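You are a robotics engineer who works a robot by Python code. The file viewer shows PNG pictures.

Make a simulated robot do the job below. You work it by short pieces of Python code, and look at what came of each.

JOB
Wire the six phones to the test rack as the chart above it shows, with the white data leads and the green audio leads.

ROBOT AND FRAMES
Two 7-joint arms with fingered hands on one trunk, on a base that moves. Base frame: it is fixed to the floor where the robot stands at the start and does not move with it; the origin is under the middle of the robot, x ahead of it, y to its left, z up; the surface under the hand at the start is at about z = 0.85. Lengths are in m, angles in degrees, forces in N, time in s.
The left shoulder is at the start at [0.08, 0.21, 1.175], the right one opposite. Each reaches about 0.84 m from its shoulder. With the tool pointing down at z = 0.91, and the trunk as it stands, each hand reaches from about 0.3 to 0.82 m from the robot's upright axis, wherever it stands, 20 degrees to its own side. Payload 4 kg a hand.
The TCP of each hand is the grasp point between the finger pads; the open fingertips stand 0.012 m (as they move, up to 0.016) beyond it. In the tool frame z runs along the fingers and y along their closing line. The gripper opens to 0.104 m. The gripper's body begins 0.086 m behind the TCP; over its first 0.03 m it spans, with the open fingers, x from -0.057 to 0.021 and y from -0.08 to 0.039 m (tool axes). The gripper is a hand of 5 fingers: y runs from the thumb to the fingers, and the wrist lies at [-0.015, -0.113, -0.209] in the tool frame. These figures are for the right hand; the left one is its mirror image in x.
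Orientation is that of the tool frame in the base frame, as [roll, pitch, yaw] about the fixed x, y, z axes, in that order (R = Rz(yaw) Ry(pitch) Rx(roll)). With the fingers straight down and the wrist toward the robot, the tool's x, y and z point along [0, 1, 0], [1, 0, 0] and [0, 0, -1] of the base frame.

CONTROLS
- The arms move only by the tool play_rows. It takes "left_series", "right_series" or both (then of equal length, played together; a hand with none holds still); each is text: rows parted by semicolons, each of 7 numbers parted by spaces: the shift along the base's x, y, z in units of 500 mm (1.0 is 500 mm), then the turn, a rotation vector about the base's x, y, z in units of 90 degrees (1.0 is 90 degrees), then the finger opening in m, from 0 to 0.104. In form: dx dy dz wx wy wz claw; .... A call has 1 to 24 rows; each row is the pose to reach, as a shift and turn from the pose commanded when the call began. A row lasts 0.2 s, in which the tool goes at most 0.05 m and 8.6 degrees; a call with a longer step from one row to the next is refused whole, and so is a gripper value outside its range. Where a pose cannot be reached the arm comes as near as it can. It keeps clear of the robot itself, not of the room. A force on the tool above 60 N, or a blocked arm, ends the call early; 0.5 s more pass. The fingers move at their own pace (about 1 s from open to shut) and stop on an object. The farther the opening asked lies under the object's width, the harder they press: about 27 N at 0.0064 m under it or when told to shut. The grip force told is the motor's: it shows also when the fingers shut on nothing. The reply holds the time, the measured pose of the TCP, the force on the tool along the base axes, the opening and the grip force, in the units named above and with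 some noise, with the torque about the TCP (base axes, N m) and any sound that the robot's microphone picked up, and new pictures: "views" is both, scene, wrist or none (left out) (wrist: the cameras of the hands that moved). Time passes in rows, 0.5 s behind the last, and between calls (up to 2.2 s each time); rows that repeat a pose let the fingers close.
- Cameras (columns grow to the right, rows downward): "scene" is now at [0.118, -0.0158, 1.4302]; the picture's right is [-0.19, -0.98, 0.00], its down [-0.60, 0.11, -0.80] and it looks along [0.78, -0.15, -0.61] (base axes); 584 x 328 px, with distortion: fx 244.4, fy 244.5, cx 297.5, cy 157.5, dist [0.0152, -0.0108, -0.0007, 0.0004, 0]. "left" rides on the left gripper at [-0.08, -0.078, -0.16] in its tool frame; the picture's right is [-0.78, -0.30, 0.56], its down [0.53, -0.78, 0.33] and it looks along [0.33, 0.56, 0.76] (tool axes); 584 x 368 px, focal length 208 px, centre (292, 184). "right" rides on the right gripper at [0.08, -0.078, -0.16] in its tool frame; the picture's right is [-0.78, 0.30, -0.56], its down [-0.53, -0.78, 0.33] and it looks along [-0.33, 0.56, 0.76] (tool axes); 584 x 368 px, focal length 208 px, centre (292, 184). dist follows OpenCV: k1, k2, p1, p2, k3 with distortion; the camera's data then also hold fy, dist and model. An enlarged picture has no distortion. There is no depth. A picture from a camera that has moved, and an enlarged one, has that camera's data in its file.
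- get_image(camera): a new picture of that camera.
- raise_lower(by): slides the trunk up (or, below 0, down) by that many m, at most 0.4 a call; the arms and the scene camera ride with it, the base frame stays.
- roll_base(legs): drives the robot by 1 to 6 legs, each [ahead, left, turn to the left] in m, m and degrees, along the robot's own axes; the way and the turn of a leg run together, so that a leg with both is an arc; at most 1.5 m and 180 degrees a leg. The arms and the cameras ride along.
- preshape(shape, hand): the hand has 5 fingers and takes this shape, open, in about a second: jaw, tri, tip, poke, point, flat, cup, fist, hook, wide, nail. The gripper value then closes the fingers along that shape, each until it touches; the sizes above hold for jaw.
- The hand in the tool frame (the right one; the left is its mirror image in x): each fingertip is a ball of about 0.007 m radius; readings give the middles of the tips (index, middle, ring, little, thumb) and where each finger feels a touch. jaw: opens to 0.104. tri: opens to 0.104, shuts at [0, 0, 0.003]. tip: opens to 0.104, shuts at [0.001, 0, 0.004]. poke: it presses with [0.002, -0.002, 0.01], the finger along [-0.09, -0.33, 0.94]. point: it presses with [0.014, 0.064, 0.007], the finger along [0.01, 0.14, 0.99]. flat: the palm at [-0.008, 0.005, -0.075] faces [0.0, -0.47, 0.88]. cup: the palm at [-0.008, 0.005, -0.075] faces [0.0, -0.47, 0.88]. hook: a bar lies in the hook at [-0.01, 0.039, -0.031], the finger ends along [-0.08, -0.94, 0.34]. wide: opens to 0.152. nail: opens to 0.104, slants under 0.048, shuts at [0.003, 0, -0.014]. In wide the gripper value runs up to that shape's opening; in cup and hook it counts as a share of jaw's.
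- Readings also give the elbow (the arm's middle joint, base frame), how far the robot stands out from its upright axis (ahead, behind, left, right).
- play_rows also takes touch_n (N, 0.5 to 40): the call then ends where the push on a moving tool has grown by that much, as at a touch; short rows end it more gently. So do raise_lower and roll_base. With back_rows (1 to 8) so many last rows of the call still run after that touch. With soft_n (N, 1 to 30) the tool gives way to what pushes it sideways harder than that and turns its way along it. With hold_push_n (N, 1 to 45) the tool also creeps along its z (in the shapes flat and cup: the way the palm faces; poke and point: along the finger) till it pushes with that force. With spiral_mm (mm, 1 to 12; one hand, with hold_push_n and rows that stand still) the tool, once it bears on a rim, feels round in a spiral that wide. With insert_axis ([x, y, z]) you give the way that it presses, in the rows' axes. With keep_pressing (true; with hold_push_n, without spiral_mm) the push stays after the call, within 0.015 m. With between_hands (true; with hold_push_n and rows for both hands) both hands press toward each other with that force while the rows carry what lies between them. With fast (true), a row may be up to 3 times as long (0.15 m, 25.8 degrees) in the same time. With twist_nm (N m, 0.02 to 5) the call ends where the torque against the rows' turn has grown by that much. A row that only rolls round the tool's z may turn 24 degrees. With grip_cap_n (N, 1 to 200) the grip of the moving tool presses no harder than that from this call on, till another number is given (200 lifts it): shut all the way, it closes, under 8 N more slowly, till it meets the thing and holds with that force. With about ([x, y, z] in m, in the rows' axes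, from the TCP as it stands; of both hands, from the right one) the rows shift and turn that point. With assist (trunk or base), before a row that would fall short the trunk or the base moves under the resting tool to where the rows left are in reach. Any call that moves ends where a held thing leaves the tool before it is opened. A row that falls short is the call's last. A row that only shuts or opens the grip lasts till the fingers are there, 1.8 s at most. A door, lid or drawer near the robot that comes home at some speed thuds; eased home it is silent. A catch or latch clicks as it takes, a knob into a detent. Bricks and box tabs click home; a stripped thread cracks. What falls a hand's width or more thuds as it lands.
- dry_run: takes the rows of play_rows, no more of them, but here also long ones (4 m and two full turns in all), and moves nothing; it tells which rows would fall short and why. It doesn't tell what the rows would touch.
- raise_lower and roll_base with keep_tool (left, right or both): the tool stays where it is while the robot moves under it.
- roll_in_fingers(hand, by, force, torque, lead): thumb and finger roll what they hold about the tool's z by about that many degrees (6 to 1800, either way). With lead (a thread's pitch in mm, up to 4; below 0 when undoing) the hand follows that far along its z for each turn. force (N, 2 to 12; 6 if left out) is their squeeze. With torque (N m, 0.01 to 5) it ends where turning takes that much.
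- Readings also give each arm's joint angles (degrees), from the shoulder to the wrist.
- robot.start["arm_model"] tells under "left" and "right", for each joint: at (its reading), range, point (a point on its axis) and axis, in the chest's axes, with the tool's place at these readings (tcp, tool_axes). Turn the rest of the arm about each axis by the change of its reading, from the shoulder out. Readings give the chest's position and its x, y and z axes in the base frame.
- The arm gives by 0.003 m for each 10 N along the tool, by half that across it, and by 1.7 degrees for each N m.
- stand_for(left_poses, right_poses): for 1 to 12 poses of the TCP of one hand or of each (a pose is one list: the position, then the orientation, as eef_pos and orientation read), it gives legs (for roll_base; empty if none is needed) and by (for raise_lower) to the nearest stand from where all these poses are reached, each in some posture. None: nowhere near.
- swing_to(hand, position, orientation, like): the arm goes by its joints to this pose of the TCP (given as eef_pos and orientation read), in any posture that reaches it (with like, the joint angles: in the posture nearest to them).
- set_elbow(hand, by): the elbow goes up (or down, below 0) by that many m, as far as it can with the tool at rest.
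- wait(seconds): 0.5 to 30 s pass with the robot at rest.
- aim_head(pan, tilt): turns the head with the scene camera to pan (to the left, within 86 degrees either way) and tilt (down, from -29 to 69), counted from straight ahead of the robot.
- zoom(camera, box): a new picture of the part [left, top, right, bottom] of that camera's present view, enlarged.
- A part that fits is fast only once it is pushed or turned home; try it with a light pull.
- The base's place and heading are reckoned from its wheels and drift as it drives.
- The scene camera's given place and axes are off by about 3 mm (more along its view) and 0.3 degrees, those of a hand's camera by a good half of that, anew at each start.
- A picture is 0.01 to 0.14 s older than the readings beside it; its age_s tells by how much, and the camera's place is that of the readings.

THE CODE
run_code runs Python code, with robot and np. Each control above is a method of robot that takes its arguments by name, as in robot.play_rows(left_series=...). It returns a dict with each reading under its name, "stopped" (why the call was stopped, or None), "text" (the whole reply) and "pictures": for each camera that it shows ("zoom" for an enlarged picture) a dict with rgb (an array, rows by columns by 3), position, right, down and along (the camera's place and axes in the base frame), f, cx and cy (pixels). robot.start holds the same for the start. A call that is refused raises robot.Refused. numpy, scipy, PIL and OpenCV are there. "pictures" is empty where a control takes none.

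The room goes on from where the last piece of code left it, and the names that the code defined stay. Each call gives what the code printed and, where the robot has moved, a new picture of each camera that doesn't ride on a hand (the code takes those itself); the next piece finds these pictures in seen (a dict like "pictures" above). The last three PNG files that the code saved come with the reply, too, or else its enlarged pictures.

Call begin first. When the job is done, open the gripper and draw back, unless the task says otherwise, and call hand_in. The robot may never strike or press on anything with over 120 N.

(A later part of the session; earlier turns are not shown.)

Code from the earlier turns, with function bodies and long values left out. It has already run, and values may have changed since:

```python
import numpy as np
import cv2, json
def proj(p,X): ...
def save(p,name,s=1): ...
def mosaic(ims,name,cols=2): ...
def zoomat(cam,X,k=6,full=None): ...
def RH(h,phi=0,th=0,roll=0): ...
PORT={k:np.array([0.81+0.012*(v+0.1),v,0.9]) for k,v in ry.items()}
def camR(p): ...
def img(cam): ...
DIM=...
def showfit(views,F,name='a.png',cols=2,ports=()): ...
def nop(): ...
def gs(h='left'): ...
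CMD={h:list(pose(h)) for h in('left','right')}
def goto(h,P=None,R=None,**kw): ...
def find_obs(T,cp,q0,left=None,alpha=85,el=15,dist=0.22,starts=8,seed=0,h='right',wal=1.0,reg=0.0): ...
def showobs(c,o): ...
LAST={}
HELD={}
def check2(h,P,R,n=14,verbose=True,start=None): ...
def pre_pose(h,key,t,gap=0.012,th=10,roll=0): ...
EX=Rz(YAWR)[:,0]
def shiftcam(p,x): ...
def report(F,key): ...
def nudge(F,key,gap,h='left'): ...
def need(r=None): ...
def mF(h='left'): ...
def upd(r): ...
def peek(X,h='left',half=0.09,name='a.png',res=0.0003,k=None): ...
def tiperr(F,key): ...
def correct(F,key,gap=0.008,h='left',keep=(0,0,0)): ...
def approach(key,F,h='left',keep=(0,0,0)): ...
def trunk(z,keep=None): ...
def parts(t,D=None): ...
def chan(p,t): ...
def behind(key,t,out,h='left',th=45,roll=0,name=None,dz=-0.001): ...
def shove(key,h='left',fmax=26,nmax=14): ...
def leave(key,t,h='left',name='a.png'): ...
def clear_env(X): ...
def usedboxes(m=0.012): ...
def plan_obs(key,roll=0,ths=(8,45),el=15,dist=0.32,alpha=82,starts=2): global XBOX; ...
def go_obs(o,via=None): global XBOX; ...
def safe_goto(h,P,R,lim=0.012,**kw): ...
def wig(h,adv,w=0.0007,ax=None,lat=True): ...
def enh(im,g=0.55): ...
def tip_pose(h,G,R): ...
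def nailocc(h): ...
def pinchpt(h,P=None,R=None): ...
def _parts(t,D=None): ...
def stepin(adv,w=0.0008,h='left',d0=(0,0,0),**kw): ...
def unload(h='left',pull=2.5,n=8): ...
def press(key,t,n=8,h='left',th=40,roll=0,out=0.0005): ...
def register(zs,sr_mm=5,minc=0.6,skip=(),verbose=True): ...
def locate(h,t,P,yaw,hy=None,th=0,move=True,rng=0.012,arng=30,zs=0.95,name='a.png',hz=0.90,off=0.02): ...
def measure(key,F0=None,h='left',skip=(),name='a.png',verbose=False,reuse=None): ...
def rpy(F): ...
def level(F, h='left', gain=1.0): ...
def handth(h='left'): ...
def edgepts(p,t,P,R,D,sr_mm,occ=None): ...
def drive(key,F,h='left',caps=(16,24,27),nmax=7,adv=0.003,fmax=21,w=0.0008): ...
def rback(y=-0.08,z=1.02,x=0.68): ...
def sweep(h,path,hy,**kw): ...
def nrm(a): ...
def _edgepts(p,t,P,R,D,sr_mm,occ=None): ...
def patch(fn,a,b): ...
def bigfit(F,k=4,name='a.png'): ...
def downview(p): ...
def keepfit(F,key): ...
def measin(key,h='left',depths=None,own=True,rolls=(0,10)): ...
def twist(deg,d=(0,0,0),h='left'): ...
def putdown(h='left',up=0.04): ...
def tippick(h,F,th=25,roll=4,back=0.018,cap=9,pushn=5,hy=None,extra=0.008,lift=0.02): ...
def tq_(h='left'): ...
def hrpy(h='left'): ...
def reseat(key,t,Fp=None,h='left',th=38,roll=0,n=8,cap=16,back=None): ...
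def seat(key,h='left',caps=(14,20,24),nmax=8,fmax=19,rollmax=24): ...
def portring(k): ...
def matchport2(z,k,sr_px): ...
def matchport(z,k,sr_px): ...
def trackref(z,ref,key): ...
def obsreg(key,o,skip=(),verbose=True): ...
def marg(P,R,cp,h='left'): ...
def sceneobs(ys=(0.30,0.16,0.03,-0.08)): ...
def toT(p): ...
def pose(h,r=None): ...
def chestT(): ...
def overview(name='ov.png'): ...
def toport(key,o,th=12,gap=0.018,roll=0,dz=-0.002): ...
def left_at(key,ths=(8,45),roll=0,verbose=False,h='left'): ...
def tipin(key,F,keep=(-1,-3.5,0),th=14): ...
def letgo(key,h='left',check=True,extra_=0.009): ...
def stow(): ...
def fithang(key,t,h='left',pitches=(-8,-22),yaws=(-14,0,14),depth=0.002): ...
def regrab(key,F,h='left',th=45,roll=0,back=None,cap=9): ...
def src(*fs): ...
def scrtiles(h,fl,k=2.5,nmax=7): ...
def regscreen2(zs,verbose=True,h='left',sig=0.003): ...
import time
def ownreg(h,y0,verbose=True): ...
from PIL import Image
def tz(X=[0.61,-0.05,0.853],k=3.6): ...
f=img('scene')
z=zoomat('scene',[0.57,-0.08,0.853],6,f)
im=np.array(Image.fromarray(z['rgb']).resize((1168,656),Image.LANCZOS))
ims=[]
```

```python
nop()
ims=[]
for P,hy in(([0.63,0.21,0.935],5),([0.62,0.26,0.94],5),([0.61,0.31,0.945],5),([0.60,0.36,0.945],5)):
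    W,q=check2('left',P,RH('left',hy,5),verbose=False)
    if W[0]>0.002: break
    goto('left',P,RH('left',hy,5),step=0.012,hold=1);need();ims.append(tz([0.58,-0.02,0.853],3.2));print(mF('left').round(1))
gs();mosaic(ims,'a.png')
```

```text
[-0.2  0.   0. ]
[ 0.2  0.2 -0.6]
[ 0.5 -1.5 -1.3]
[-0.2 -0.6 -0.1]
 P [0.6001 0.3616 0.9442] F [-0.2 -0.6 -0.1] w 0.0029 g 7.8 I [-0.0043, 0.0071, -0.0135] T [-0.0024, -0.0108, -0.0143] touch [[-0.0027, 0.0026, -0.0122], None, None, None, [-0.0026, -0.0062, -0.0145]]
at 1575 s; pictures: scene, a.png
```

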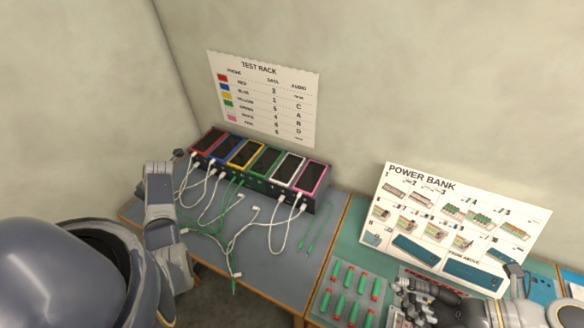

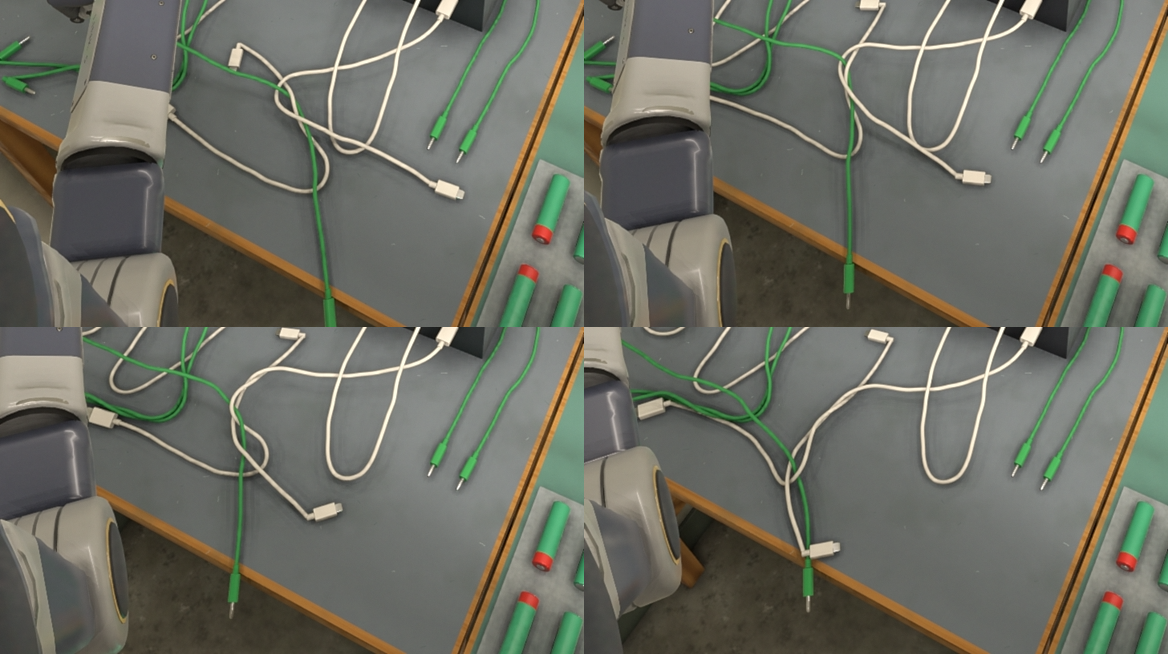

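```python
overview()
f=img('scene');z=zoomat('scene',[0.59,0.08,0.853],5,f)
im=np.array(Image.fromarray(z['rgb']).resize((1168,656),Image.LANCZOS));save(im,'a.png')
im=peek([0.59,0.09],name='b.png',half=0.11,res=0.0003)
```

```text
at 1575 s; pictures: ov.png, a.png, b.png
```

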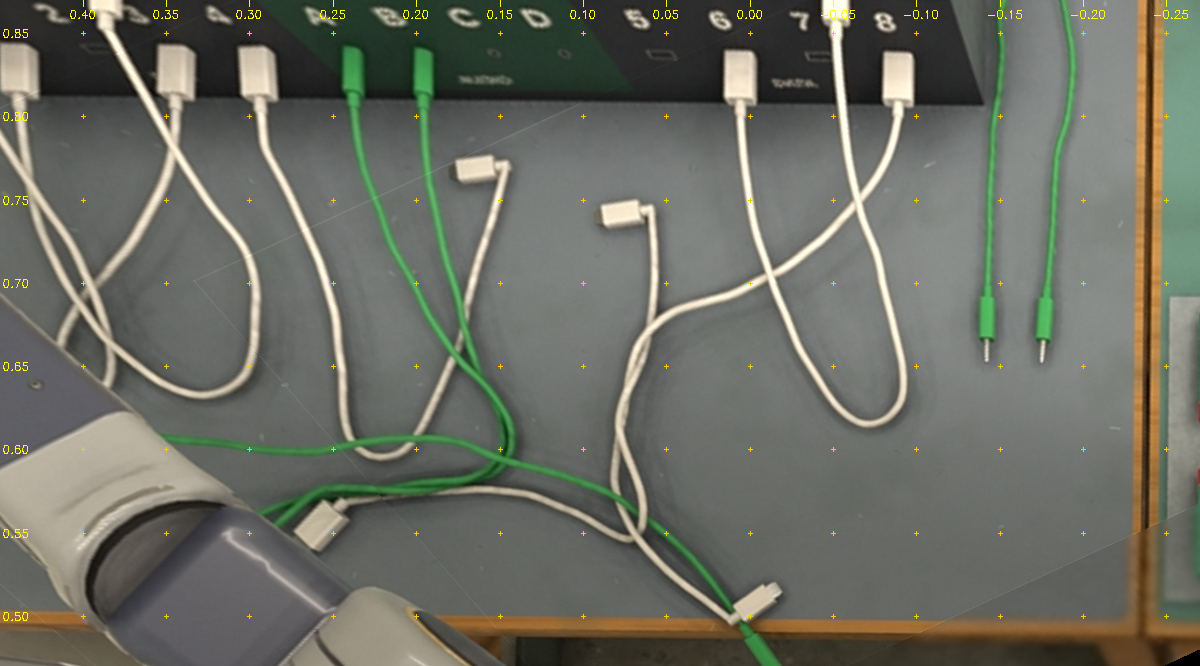

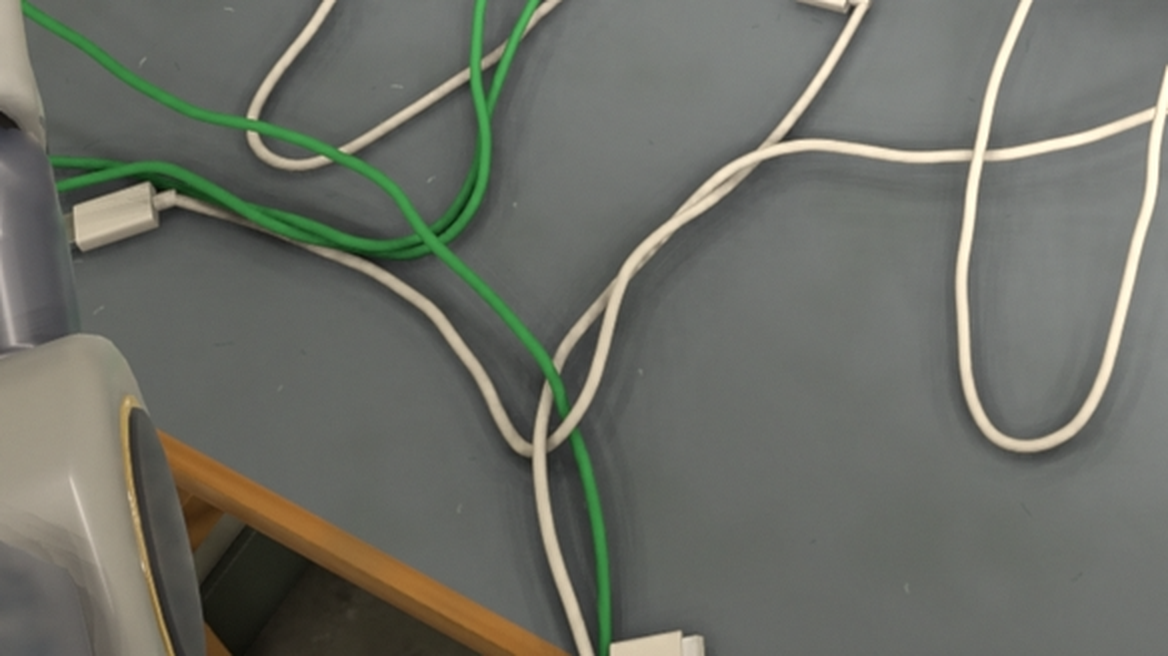

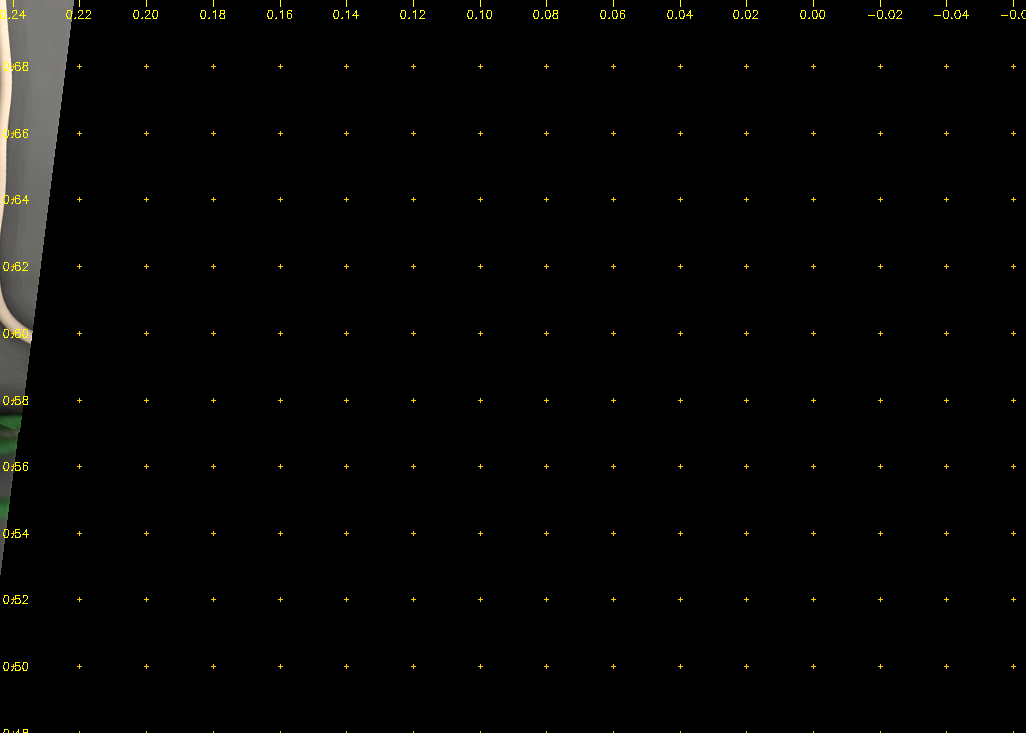

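```python
nop()
ims=[]
for P,hy in(([0.65,0.37,0.97],5),([0.68,0.38,1.0],5),([0.69,0.40,1.04],5),([0.69,0.42,1.08],5)):
    W,q=check2('left',P,RH('left',hy,5),verbose=False)
    if W[0]>0.002 or W[2]<0.02: print(W);break
    goto('left',P,RH('left',hy,5),step=0.012,hold=1);need();ims.append(tz([0.60,0.12,0.853],3.2));print(mF('left').round(1))
gs();mosaic(ims,'a.png')
```

```text
[-0.7 -0.1 -1.3]
[ 0.   0.2 -1. ]
[ 0.3 -0.5  0.2]
[ 0.4 -0.3 -0.1]
 P [0.6905 0.4208 1.0798] F [ 0.4 -0.3 -0.1] w 0.0029 g 8.2 I [-0.0043, 0.0071, -0.0135] T [-0.0024, -0.0108, -0.0143] touch [[-0.0028, 0.0018, -0.012], None, None, None, [-0.0028, -0.0073, -0.0134]]
at 1580 s; pictures: scene, a.png
```

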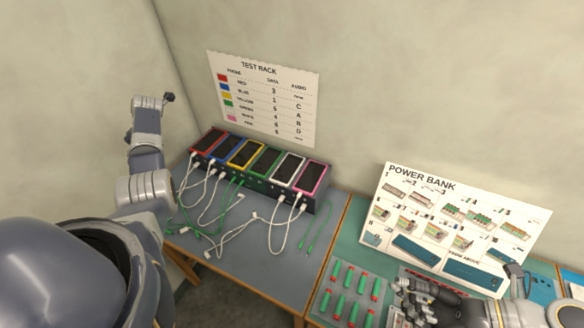

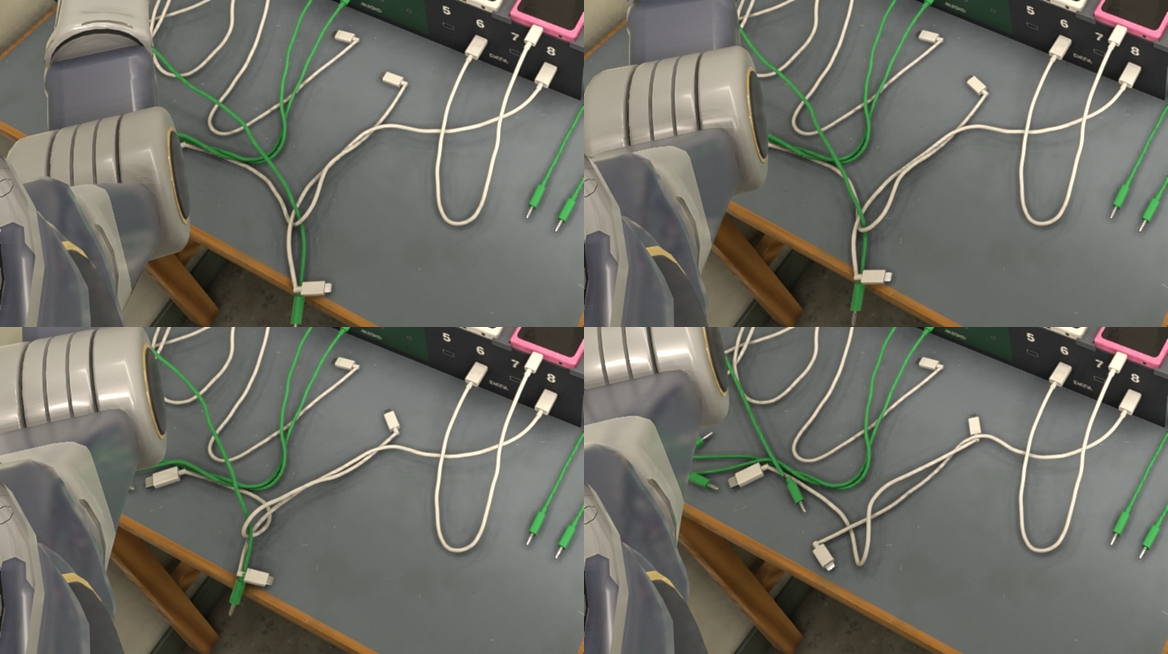

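```python
overview()
f=img('scene');z=zoomat('scene',[0.60,0.13,0.853],5,f)
im=np.array(Image.fromarray(z['rgb']).resize((1168,656),Image.LANCZOS));save(im,'a.png')
save(zoomat('left',pinchpt('left'),4)['rgb'],'b.png')
```

```text
at 1581 s; pictures: ov.png, a.png, b.png
```

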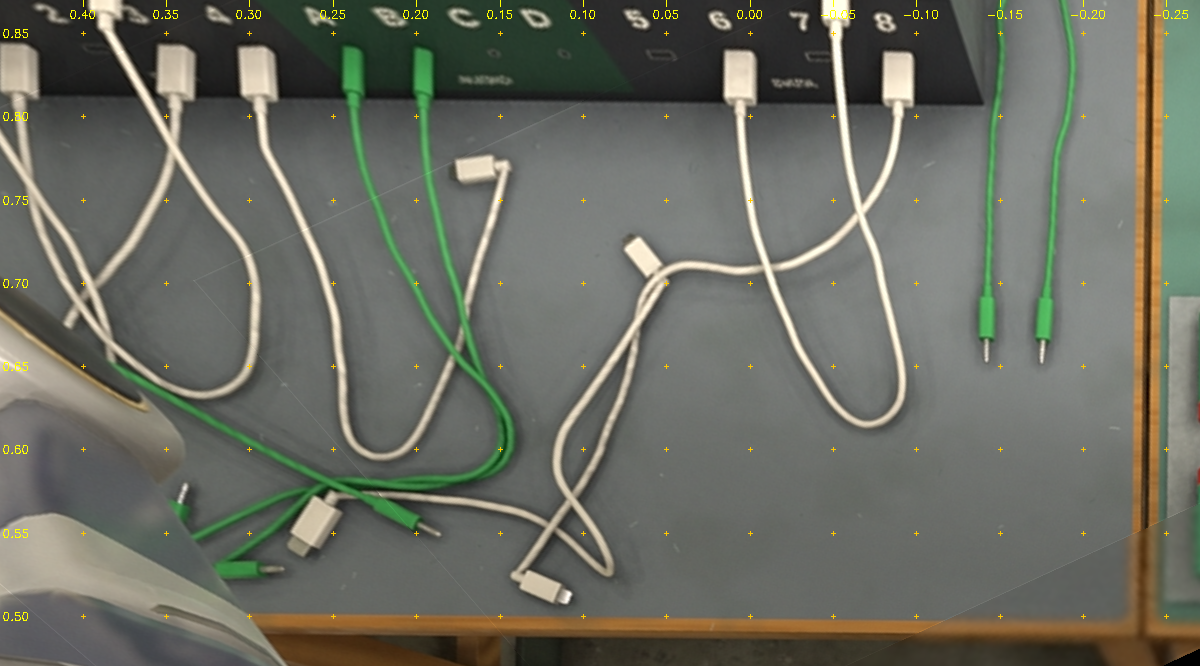

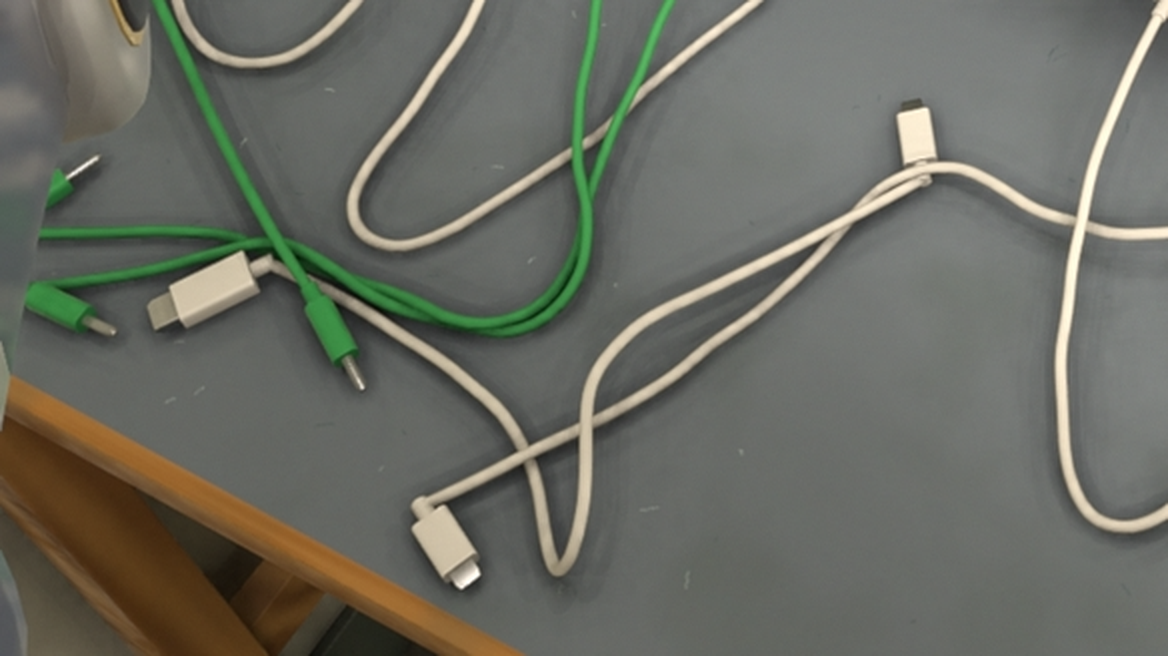

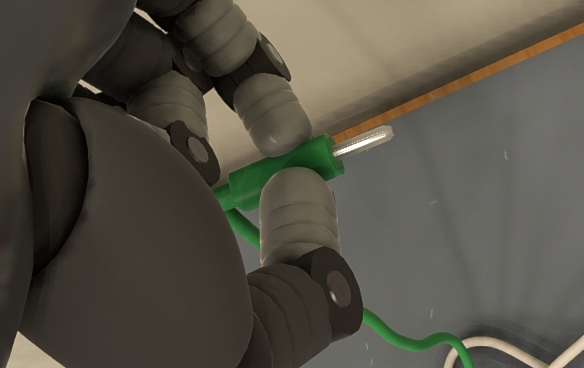

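```python
nop()
way=[([0.62,0.34,1.17],RH('left',15,30)),([0.57,0.27,1.27],RH('left',20,55)),([0.57,0.27,1.33],RH('left',20,65)),([0.57,0.44,1.33],RH('left',30,65))]
s=None
for P,R in way:
    W,q=check2('left',P,R,start=s);s=(np.array(P),R,q)
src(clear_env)
```

```text
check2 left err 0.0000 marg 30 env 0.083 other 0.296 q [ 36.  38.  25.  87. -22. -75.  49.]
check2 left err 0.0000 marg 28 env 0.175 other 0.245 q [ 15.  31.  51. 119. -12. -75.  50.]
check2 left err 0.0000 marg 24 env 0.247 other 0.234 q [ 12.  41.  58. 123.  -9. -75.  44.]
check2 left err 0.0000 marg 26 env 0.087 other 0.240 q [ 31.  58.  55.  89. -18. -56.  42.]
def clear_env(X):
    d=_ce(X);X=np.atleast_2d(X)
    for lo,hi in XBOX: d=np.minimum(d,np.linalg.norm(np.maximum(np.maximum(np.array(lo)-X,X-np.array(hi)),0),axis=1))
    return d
at 1581 s; pictures: none, as the robot has not moved
```

```python
nop()
for P,R in way[:3]: goto('left',P,R,step=0.02,astep=5);need()
upd(robot.wait(seconds=1.5));gs()
f=img('scene');save(zoomat('scene',[0.57,0.27,0.95],2,f)['rgb'],'a.png');save(img('left')['rgb'],'b.png')
```

```text
P [0.5703 0.2704 1.3301] F [ 0.1  0.1 -0.3] w 0.0023 g 7.9 I [-0.0043, 0.0071, -0.0135] T [-0.0024, -0.0108, -0.0143] touch [[-0.0019, 0.0017, -0.0121], None, None, None, [-0.0024, -0.0057, -0.0133]]
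at 1588 s; pictures: scene, a.png, b.png
```

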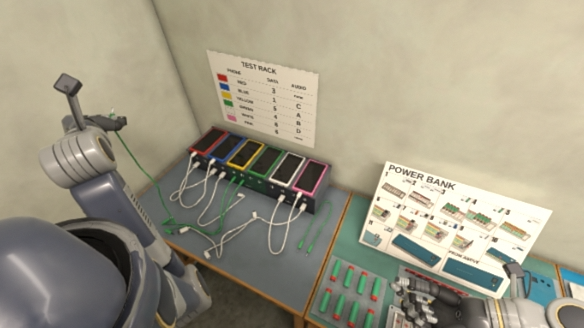

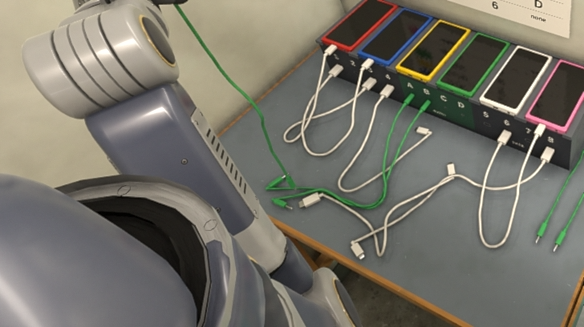

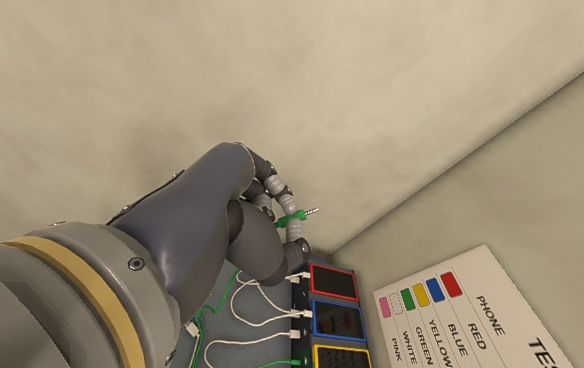

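```python
nop()
safe_goto('left',[0.60,0.45,1.33],RH('left',30,65),step=0.015,astep=5);upd(robot.wait(seconds=2))
ims=[zoomat('scene',[0.57,0.44,0.88],4)['rgb']]
safe_goto('left',[0.60,0.45,1.29],RH('left',30,62),step=0.015,astep=5,hold=2)
ims.append(zoomat('scene',[0.57,0.44,0.88],4)['rgb'])
f=img('left');ims.append(f['rgb']);ims.append(img('right')['rgb'])
mosaic(ims,'a.png')
```

```text
at 1596 s; pictures: scene, a.png
```

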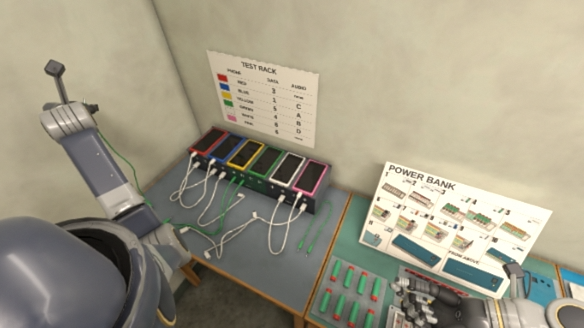

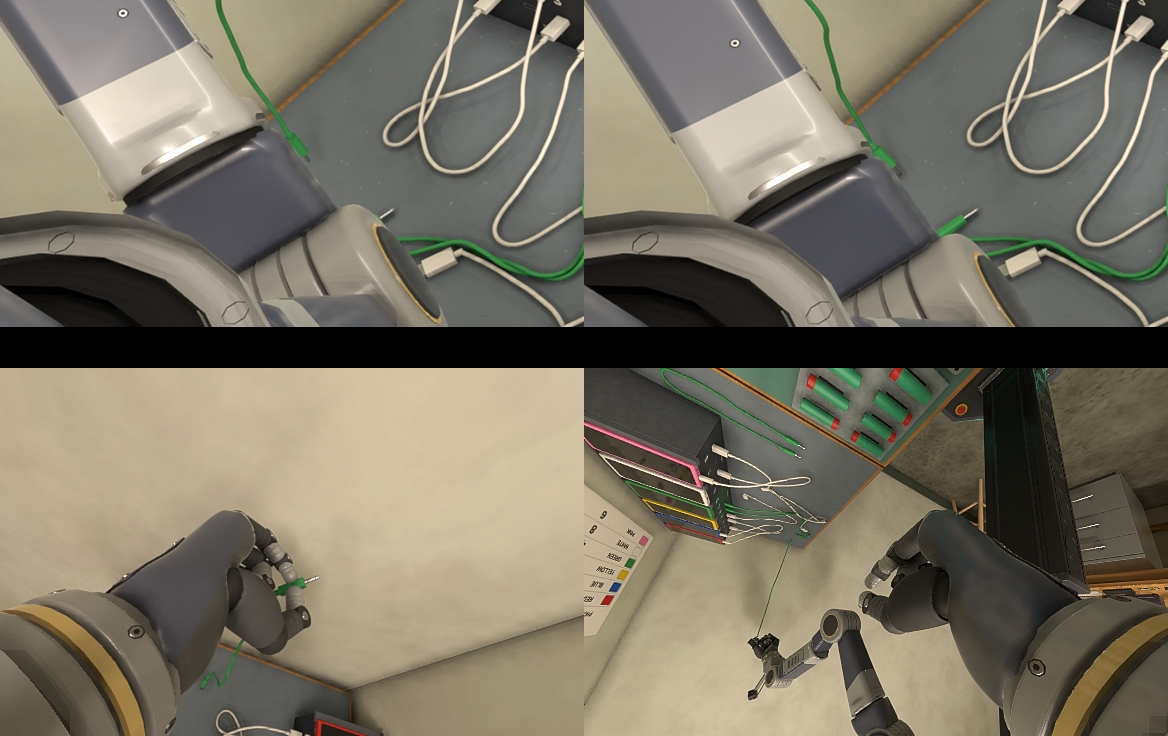

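```python
nop();ims=[]
for P,R in(([0.53,0.47,1.24],RH('left',30,55)),([0.52,0.42,1.16],RH('left',20,40)),([0.58,0.36,1.08],RH('left',10,25)),([0.68,0.30,1.02],RH('left',0,15))):
    safe_goto('left',P,R,step=0.015,astep=5,hold=1);ims.append(zoomat('right',[0.55,0.42,0.87],6)['rgb'])
gs();mosaic(ims,'a.png');overview()
```

```text
P [0.6804 0.3006 1.0196] F [ 0.1  0.4 -0.6] w 0.0022 g 8.1 I [-0.0043, 0.0071, -0.0135] T [-0.0024, -0.0108, -0.0143] touch [[-0.0013, 0.001, -0.0107], None, None, None, [-0.0032, -0.0059, -0.012]]
at 1604 s; pictures: scene, a.png, ov.png
```

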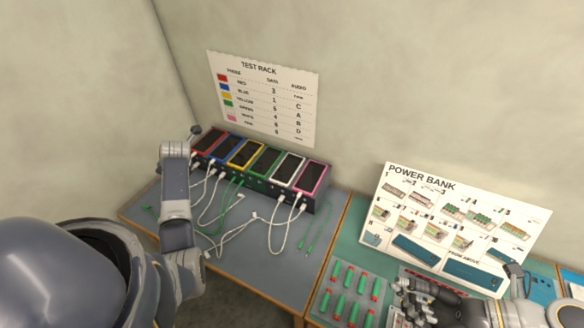

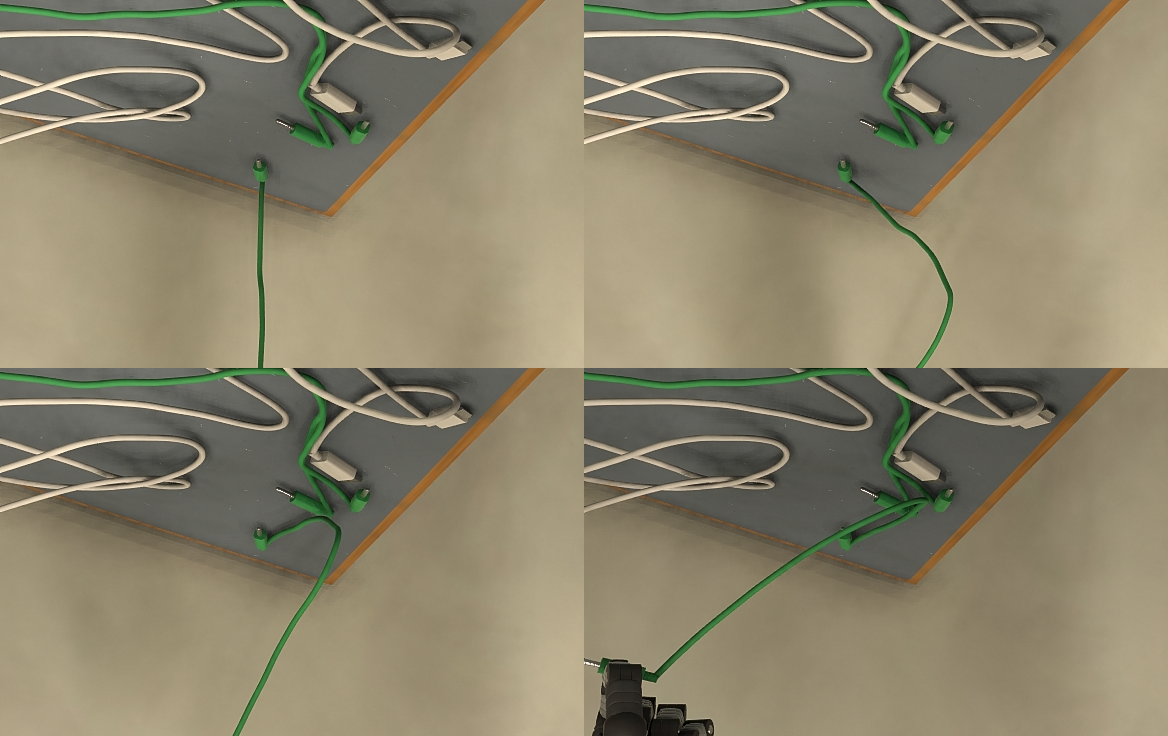

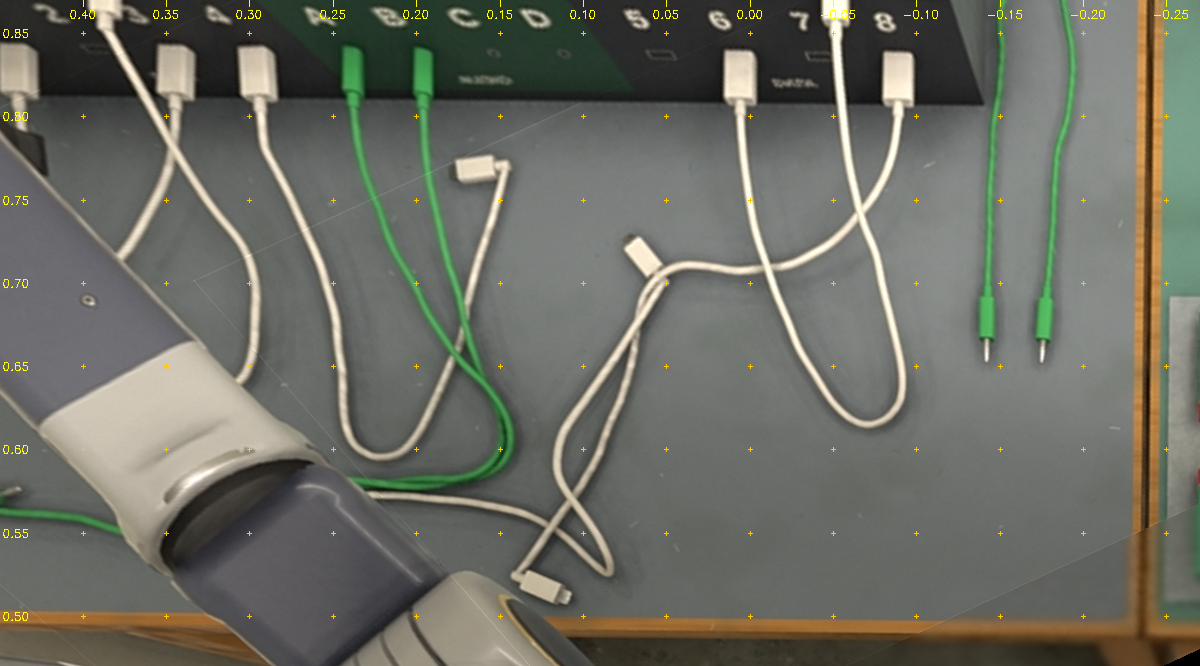

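```python
nop()
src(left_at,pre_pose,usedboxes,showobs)
save(zoomat('left',pinchpt('left'),6)['rgb'],'a.png')
print(chestT()[0])
trunk(1.36,keep='both');print(CMD['left'][0],CMD['right'][0])
t0=time.time();o=plan_obs('blueJ',roll=(0,26),ths=(12,),el=14,dist=0.33,alpha=78,starts=4);print(time.time()-t0)
```

```text
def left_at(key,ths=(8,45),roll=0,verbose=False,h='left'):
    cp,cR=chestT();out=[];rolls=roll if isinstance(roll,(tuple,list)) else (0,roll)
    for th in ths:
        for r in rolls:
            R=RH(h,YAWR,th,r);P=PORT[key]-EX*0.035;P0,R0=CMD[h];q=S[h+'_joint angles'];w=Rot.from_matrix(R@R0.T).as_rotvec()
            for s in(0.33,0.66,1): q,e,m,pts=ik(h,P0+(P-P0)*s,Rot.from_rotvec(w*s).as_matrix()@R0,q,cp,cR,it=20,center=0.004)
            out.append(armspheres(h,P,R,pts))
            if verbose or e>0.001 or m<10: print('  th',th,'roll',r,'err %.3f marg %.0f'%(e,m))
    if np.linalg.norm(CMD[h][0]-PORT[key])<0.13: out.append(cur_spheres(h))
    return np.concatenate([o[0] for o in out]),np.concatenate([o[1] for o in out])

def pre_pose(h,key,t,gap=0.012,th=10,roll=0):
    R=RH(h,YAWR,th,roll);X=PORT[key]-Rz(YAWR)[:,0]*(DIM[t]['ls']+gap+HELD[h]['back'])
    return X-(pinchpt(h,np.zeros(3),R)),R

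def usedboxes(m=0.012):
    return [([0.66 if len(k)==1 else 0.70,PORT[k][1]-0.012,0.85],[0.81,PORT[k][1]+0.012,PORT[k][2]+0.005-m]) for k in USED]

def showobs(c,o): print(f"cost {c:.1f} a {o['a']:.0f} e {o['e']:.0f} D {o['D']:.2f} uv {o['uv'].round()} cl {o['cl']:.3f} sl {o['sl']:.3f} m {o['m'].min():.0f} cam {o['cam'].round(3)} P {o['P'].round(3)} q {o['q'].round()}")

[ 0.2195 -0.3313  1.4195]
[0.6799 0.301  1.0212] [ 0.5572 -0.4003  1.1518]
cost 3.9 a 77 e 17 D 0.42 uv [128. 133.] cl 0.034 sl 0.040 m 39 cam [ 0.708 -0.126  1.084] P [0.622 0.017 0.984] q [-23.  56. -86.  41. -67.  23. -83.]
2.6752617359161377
at 1606 s; pictures: scene, a.png
```

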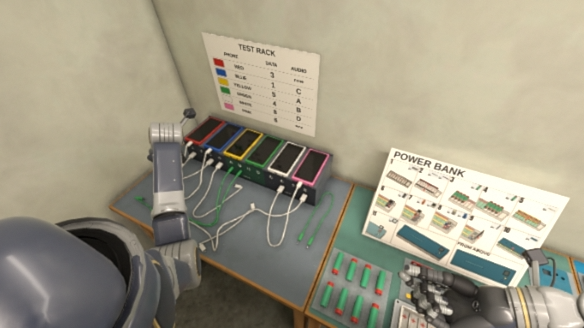

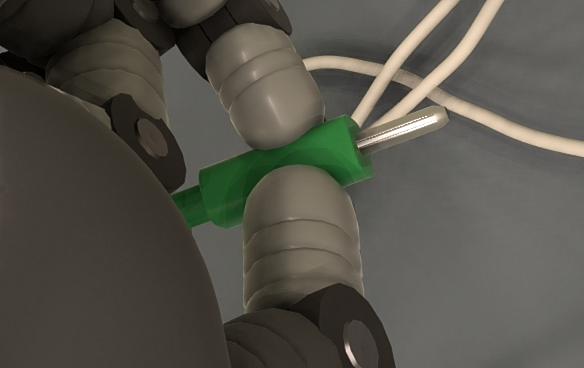

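```python
nop()
HELD['left']['back']=0.011
F=toport('blueJ',o,th=8,gap=0.025,roll=24,dz=0)
showfit(F['views'],F,'a.png',ports=['blueJ']);mosaic(LAST['fit'],'b.png');print(hrpy())
```

```text
P [0.7617 0.2741 0.9538] F [ 0.3  0.9 -0.8] w 0.0026 g 8.0 I [-0.0043, 0.0071, -0.0135] T [-0.0013, -0.011, -0.016] touch [[-0.0023, 0.0017, -0.012], None, None, None, [-0.0031, -0.0059, -0.0126]]
reg [ 2.8 -0.2  1.  -1.9  0.9 -1. ] 2:0.08 blueJ:0.35 yellowC:0.26 C:0.08 D:0.08 yellowC:0.29 yellowJ:0.16 greenC:0.08 greenJ:0.22
regscreen [ 0.1 -4.2 -2.2  1.8  0.  -0.1] [130, 26] [154, 151, 43] 0.08
  fit re 0 n [42, 30] [58, 57, 57] in 0.92 sl 0.3 pinch [-11.3  -1.3  -1.3]  tip-port mm [-24.64  -4.43  -2.71] rpy [37.4  6.6 -3.2]
  fit re 0 n [43, 30] [58, 57, 55] in 0.88 sl 0.3 pinch [-11.3  -1.4  -1.5]  tip-port mm [-24.65  -4.61  -2.59] rpy [38.4  6.6 -3.3]
[24.2 -7.3 -3.9]
at 1613 s; pictures: scene, a.png, b.png
```

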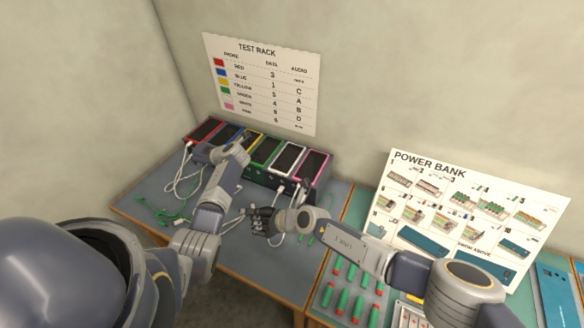

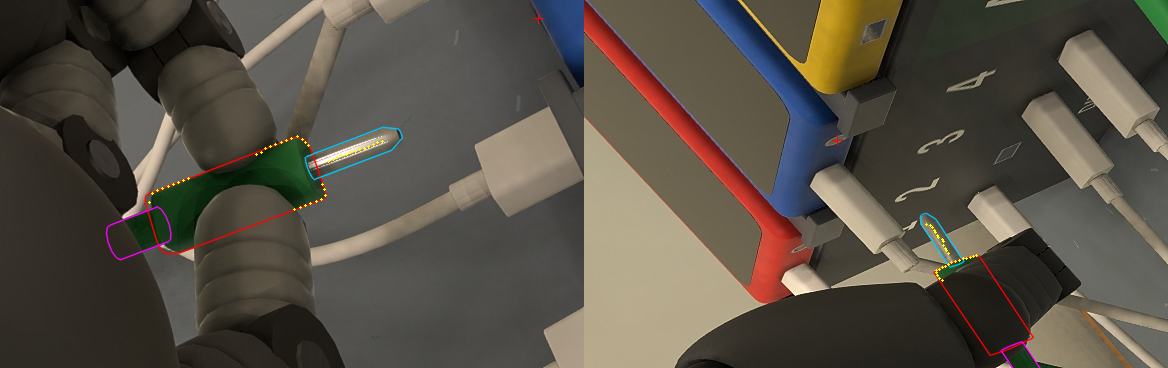

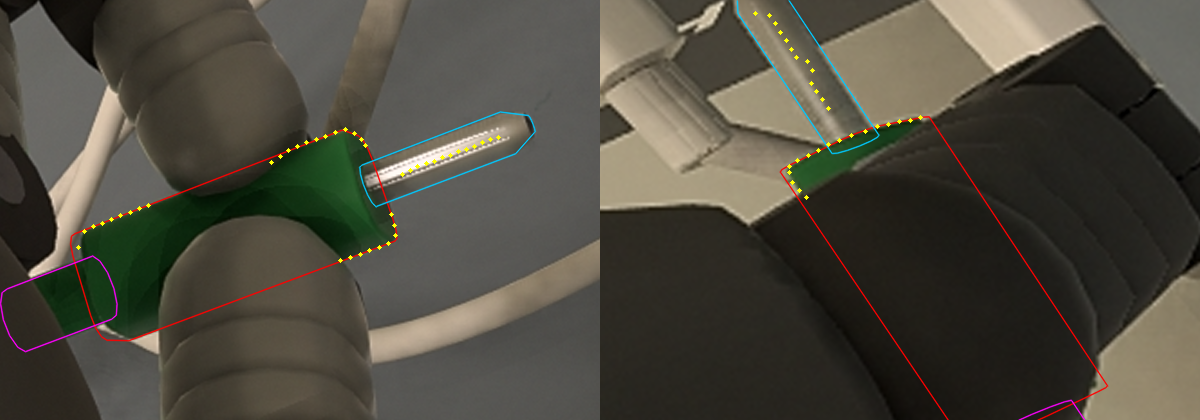

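```python
nop()
F=approach('blueJ',F,keep=(0,-1,0));gs();print(hrpy())
showfit(F['views'],F,'a.png',ports=['blueJ']);mosaic(LAST['fit']+[zoomat('left',pinchpt('left'),2.5)['rgb']],'b.png')
```

```text
fit re 0 n [51, 19] [55, 55, 55] in 0.84 sl 0.6 pinch [-11.6  -0.8  -4.1]  tip-port mm [-11.93  -3.56   2.3 ] rpy [39.6 -4.  -3.7]
  fit re 0 n [41, 20] [50, 49, 48] in 0.90 sl -0.6 pinch [-12.9  -0.3   0.1]  tip-port mm [-5.24  1.52 -2.35] rpy [36.6 -1.1  0. ]
  fit re 0 n [49, 19] [51, 50, 50] in 0.84 sl 0.1 pinch [-11.9  -1.2  -3.1]  tip-port mm [-2.93 -2.83  2.36] rpy [39.2 -5.  -4.3]
Traceback (most recent call last):
  File "code302", line 2, in <module>
    F=approach('blueJ',F,keep=(0,-1,0));gs();print(hrpy())
  File "code105", line 22, in approach
    nudge(F,key,0.0025);need();F=remeasure(key,F,0.0025,0.002);e=tiperr(F,key)
                                 ~~~~~~~~~^^^^^^^^^^^^^^^^^^^^
  File "code105", line 13, in remeasure
    if np.abs(e).max()>tol or F['inl']<0.6: mosaic(LAST['fit'],'a.png');raise Halt('implausible %s'%e)
                                                                        ^^^^^^^^^^^^^^^^^^^^^^^^^^^^^^
Halt: implausible [-0.0004 -0.0028  0.0024]
at 1616 s; pictures: scene, a.png
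```

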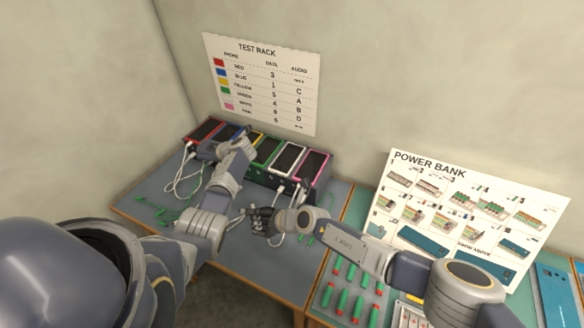

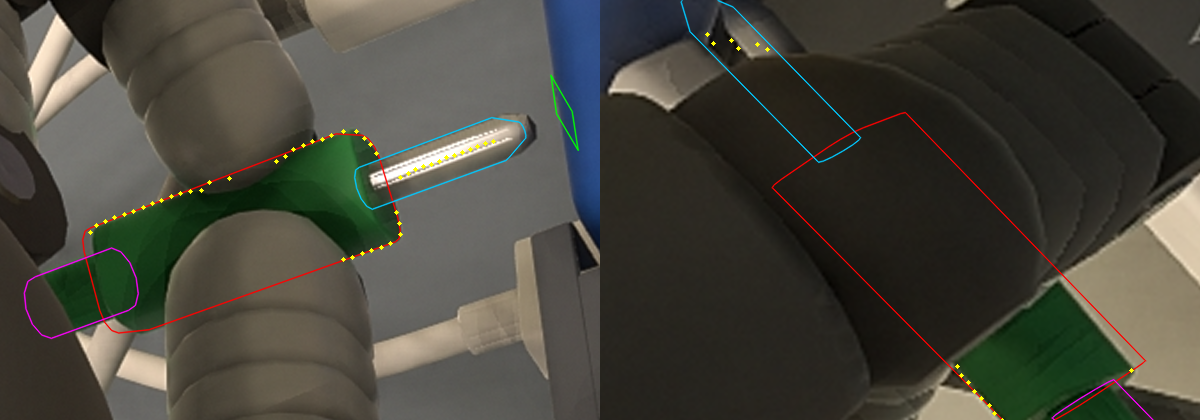

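```python
nop();gs();print(hrpy())
def predict(key,F0,h='left',name='a.png',verbose=False):
    t=HELD[h]['t'];zr=obsreg(key,'right',(),verbose);fl,xl=ownreg(h,PORT[key][1],verbose)
    G=pinchpt(h);zl=shiftcam(zoomat(h,G+EX*0.012,6,fl),xl);Rc=camR(zl)
    F=dict(F0,P=zl['position']+Rc@F0['cP'],R=Rc@F0['cR'],views=[zl,zr],E=[[],[]]);report(F,key)
    keepfit(F,key)
    if name: showfit([zl,zr],F,name,ports=[key])
    return F
FJ=F
Fp=predict('blueJ',FJ,verbose=True);mosaic(LAST['fit'],'b.png')
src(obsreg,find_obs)
```

```text
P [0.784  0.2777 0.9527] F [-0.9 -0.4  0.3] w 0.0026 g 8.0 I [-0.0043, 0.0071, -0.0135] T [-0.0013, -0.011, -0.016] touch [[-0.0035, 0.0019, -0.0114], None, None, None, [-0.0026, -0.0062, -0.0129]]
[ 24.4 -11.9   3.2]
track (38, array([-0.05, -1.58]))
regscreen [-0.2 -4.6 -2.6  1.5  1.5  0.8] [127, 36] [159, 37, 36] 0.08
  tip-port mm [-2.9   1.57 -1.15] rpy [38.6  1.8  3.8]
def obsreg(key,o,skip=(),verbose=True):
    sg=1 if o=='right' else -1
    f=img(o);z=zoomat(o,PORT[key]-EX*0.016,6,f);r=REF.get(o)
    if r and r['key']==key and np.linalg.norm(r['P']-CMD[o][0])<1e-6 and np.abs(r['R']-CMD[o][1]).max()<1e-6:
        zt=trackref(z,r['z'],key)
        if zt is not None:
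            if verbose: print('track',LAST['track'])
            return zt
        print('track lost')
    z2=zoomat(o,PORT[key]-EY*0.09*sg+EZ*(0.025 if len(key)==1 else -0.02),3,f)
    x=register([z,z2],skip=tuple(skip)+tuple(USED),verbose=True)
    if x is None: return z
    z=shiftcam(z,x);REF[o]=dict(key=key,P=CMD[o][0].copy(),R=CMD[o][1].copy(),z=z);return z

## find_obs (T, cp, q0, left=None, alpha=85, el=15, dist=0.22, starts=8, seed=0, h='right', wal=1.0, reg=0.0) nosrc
at 1616 s; pictures: a.png, b.png
```

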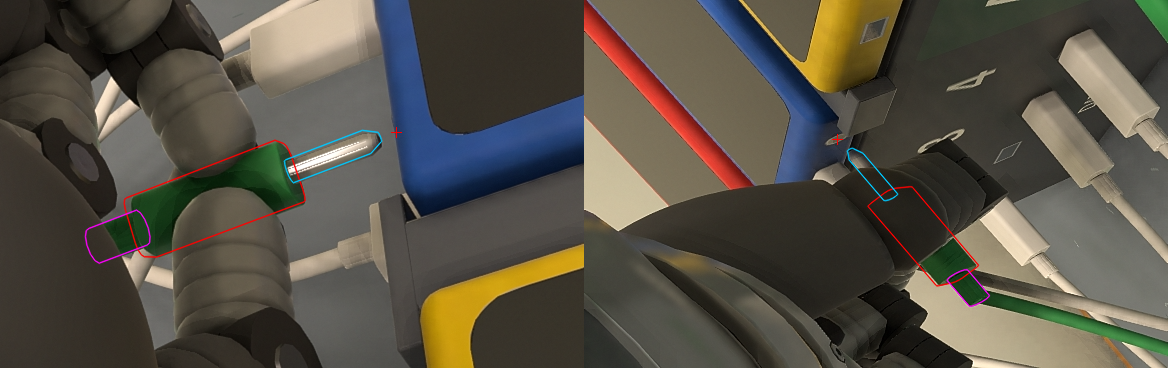

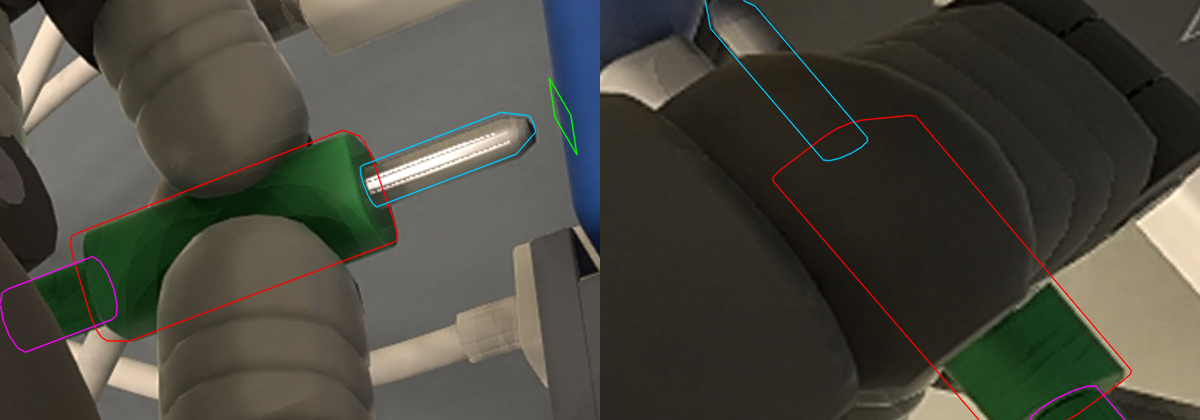

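```python
nop()
correct(Fp,'blueJ',0.004,keep=(0,-0.5,0));need()
Fp=predict('blueJ',FJ,name=None)
for i in range(3):
    nudge(Fp,'blueJ',0.002);need();Fp=predict('blueJ',FJ,name=None)
    if np.abs(tiperr(Fp,'blueJ')[1:]).max()<0.0005: break
gs();print(hrpy())
def pinviews(key,F,k=0.014):
    X=F['P']+F['R'][:,0]*DIM[F['t']]['ls'];out=[]
    for p in F['views']:
        u=proj(p,X);ppm=p['f']/((X-p['position'])@p['along']);w=k*ppm;s=300/w
        q=dict(p);M=np.array([[s,0,300-s*u[0]],[0,s,210-s*u[1]]]);q['rgb']=cv2.warpAffine(p['rgb'],M,(600,420),flags=cv2.INTER_CUBIC)
        im=q['rgb'].copy()
        for Y,c in((X,(0,200,255)),(PORT[key],(255,0,0))):
            v=M@np.r_[proj(p,Y),1];cv2.drawMarker(im,(int(v[0]),int(v[1])),c,cv2.MARKER_CROSS,14,1)
        out.append(im)
    return out
mosaic(LAST['fit']+pinviews('blueJ',Fp),'a.png')
```

```text
tip-port mm [-3.5   0.37  0.1 ] rpy [38.9 -0.3  0.1]
  tip-port mm [-2.75  0.18  0.53] rpy [38.9 -0.3  0.2]
  tip-port mm [-1.97 -0.04 -0.4 ] rpy [38.8 -0.3  0.2]
 P [0.7842 0.2763 0.9515] F [-0.4  0.1 -0.4] w 0.0023 g 7.7 I [-0.0043, 0.0071, -0.0135] T [-0.0013, -0.0106, -0.0149] touch [[-0.0021, 0.0021, -0.0119], None, None, None, [-0.002, -0.0057, -0.0131]]
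[ 24.4 -14.2  -0.7]
at 1618 s; pictures: scene, a.png
```

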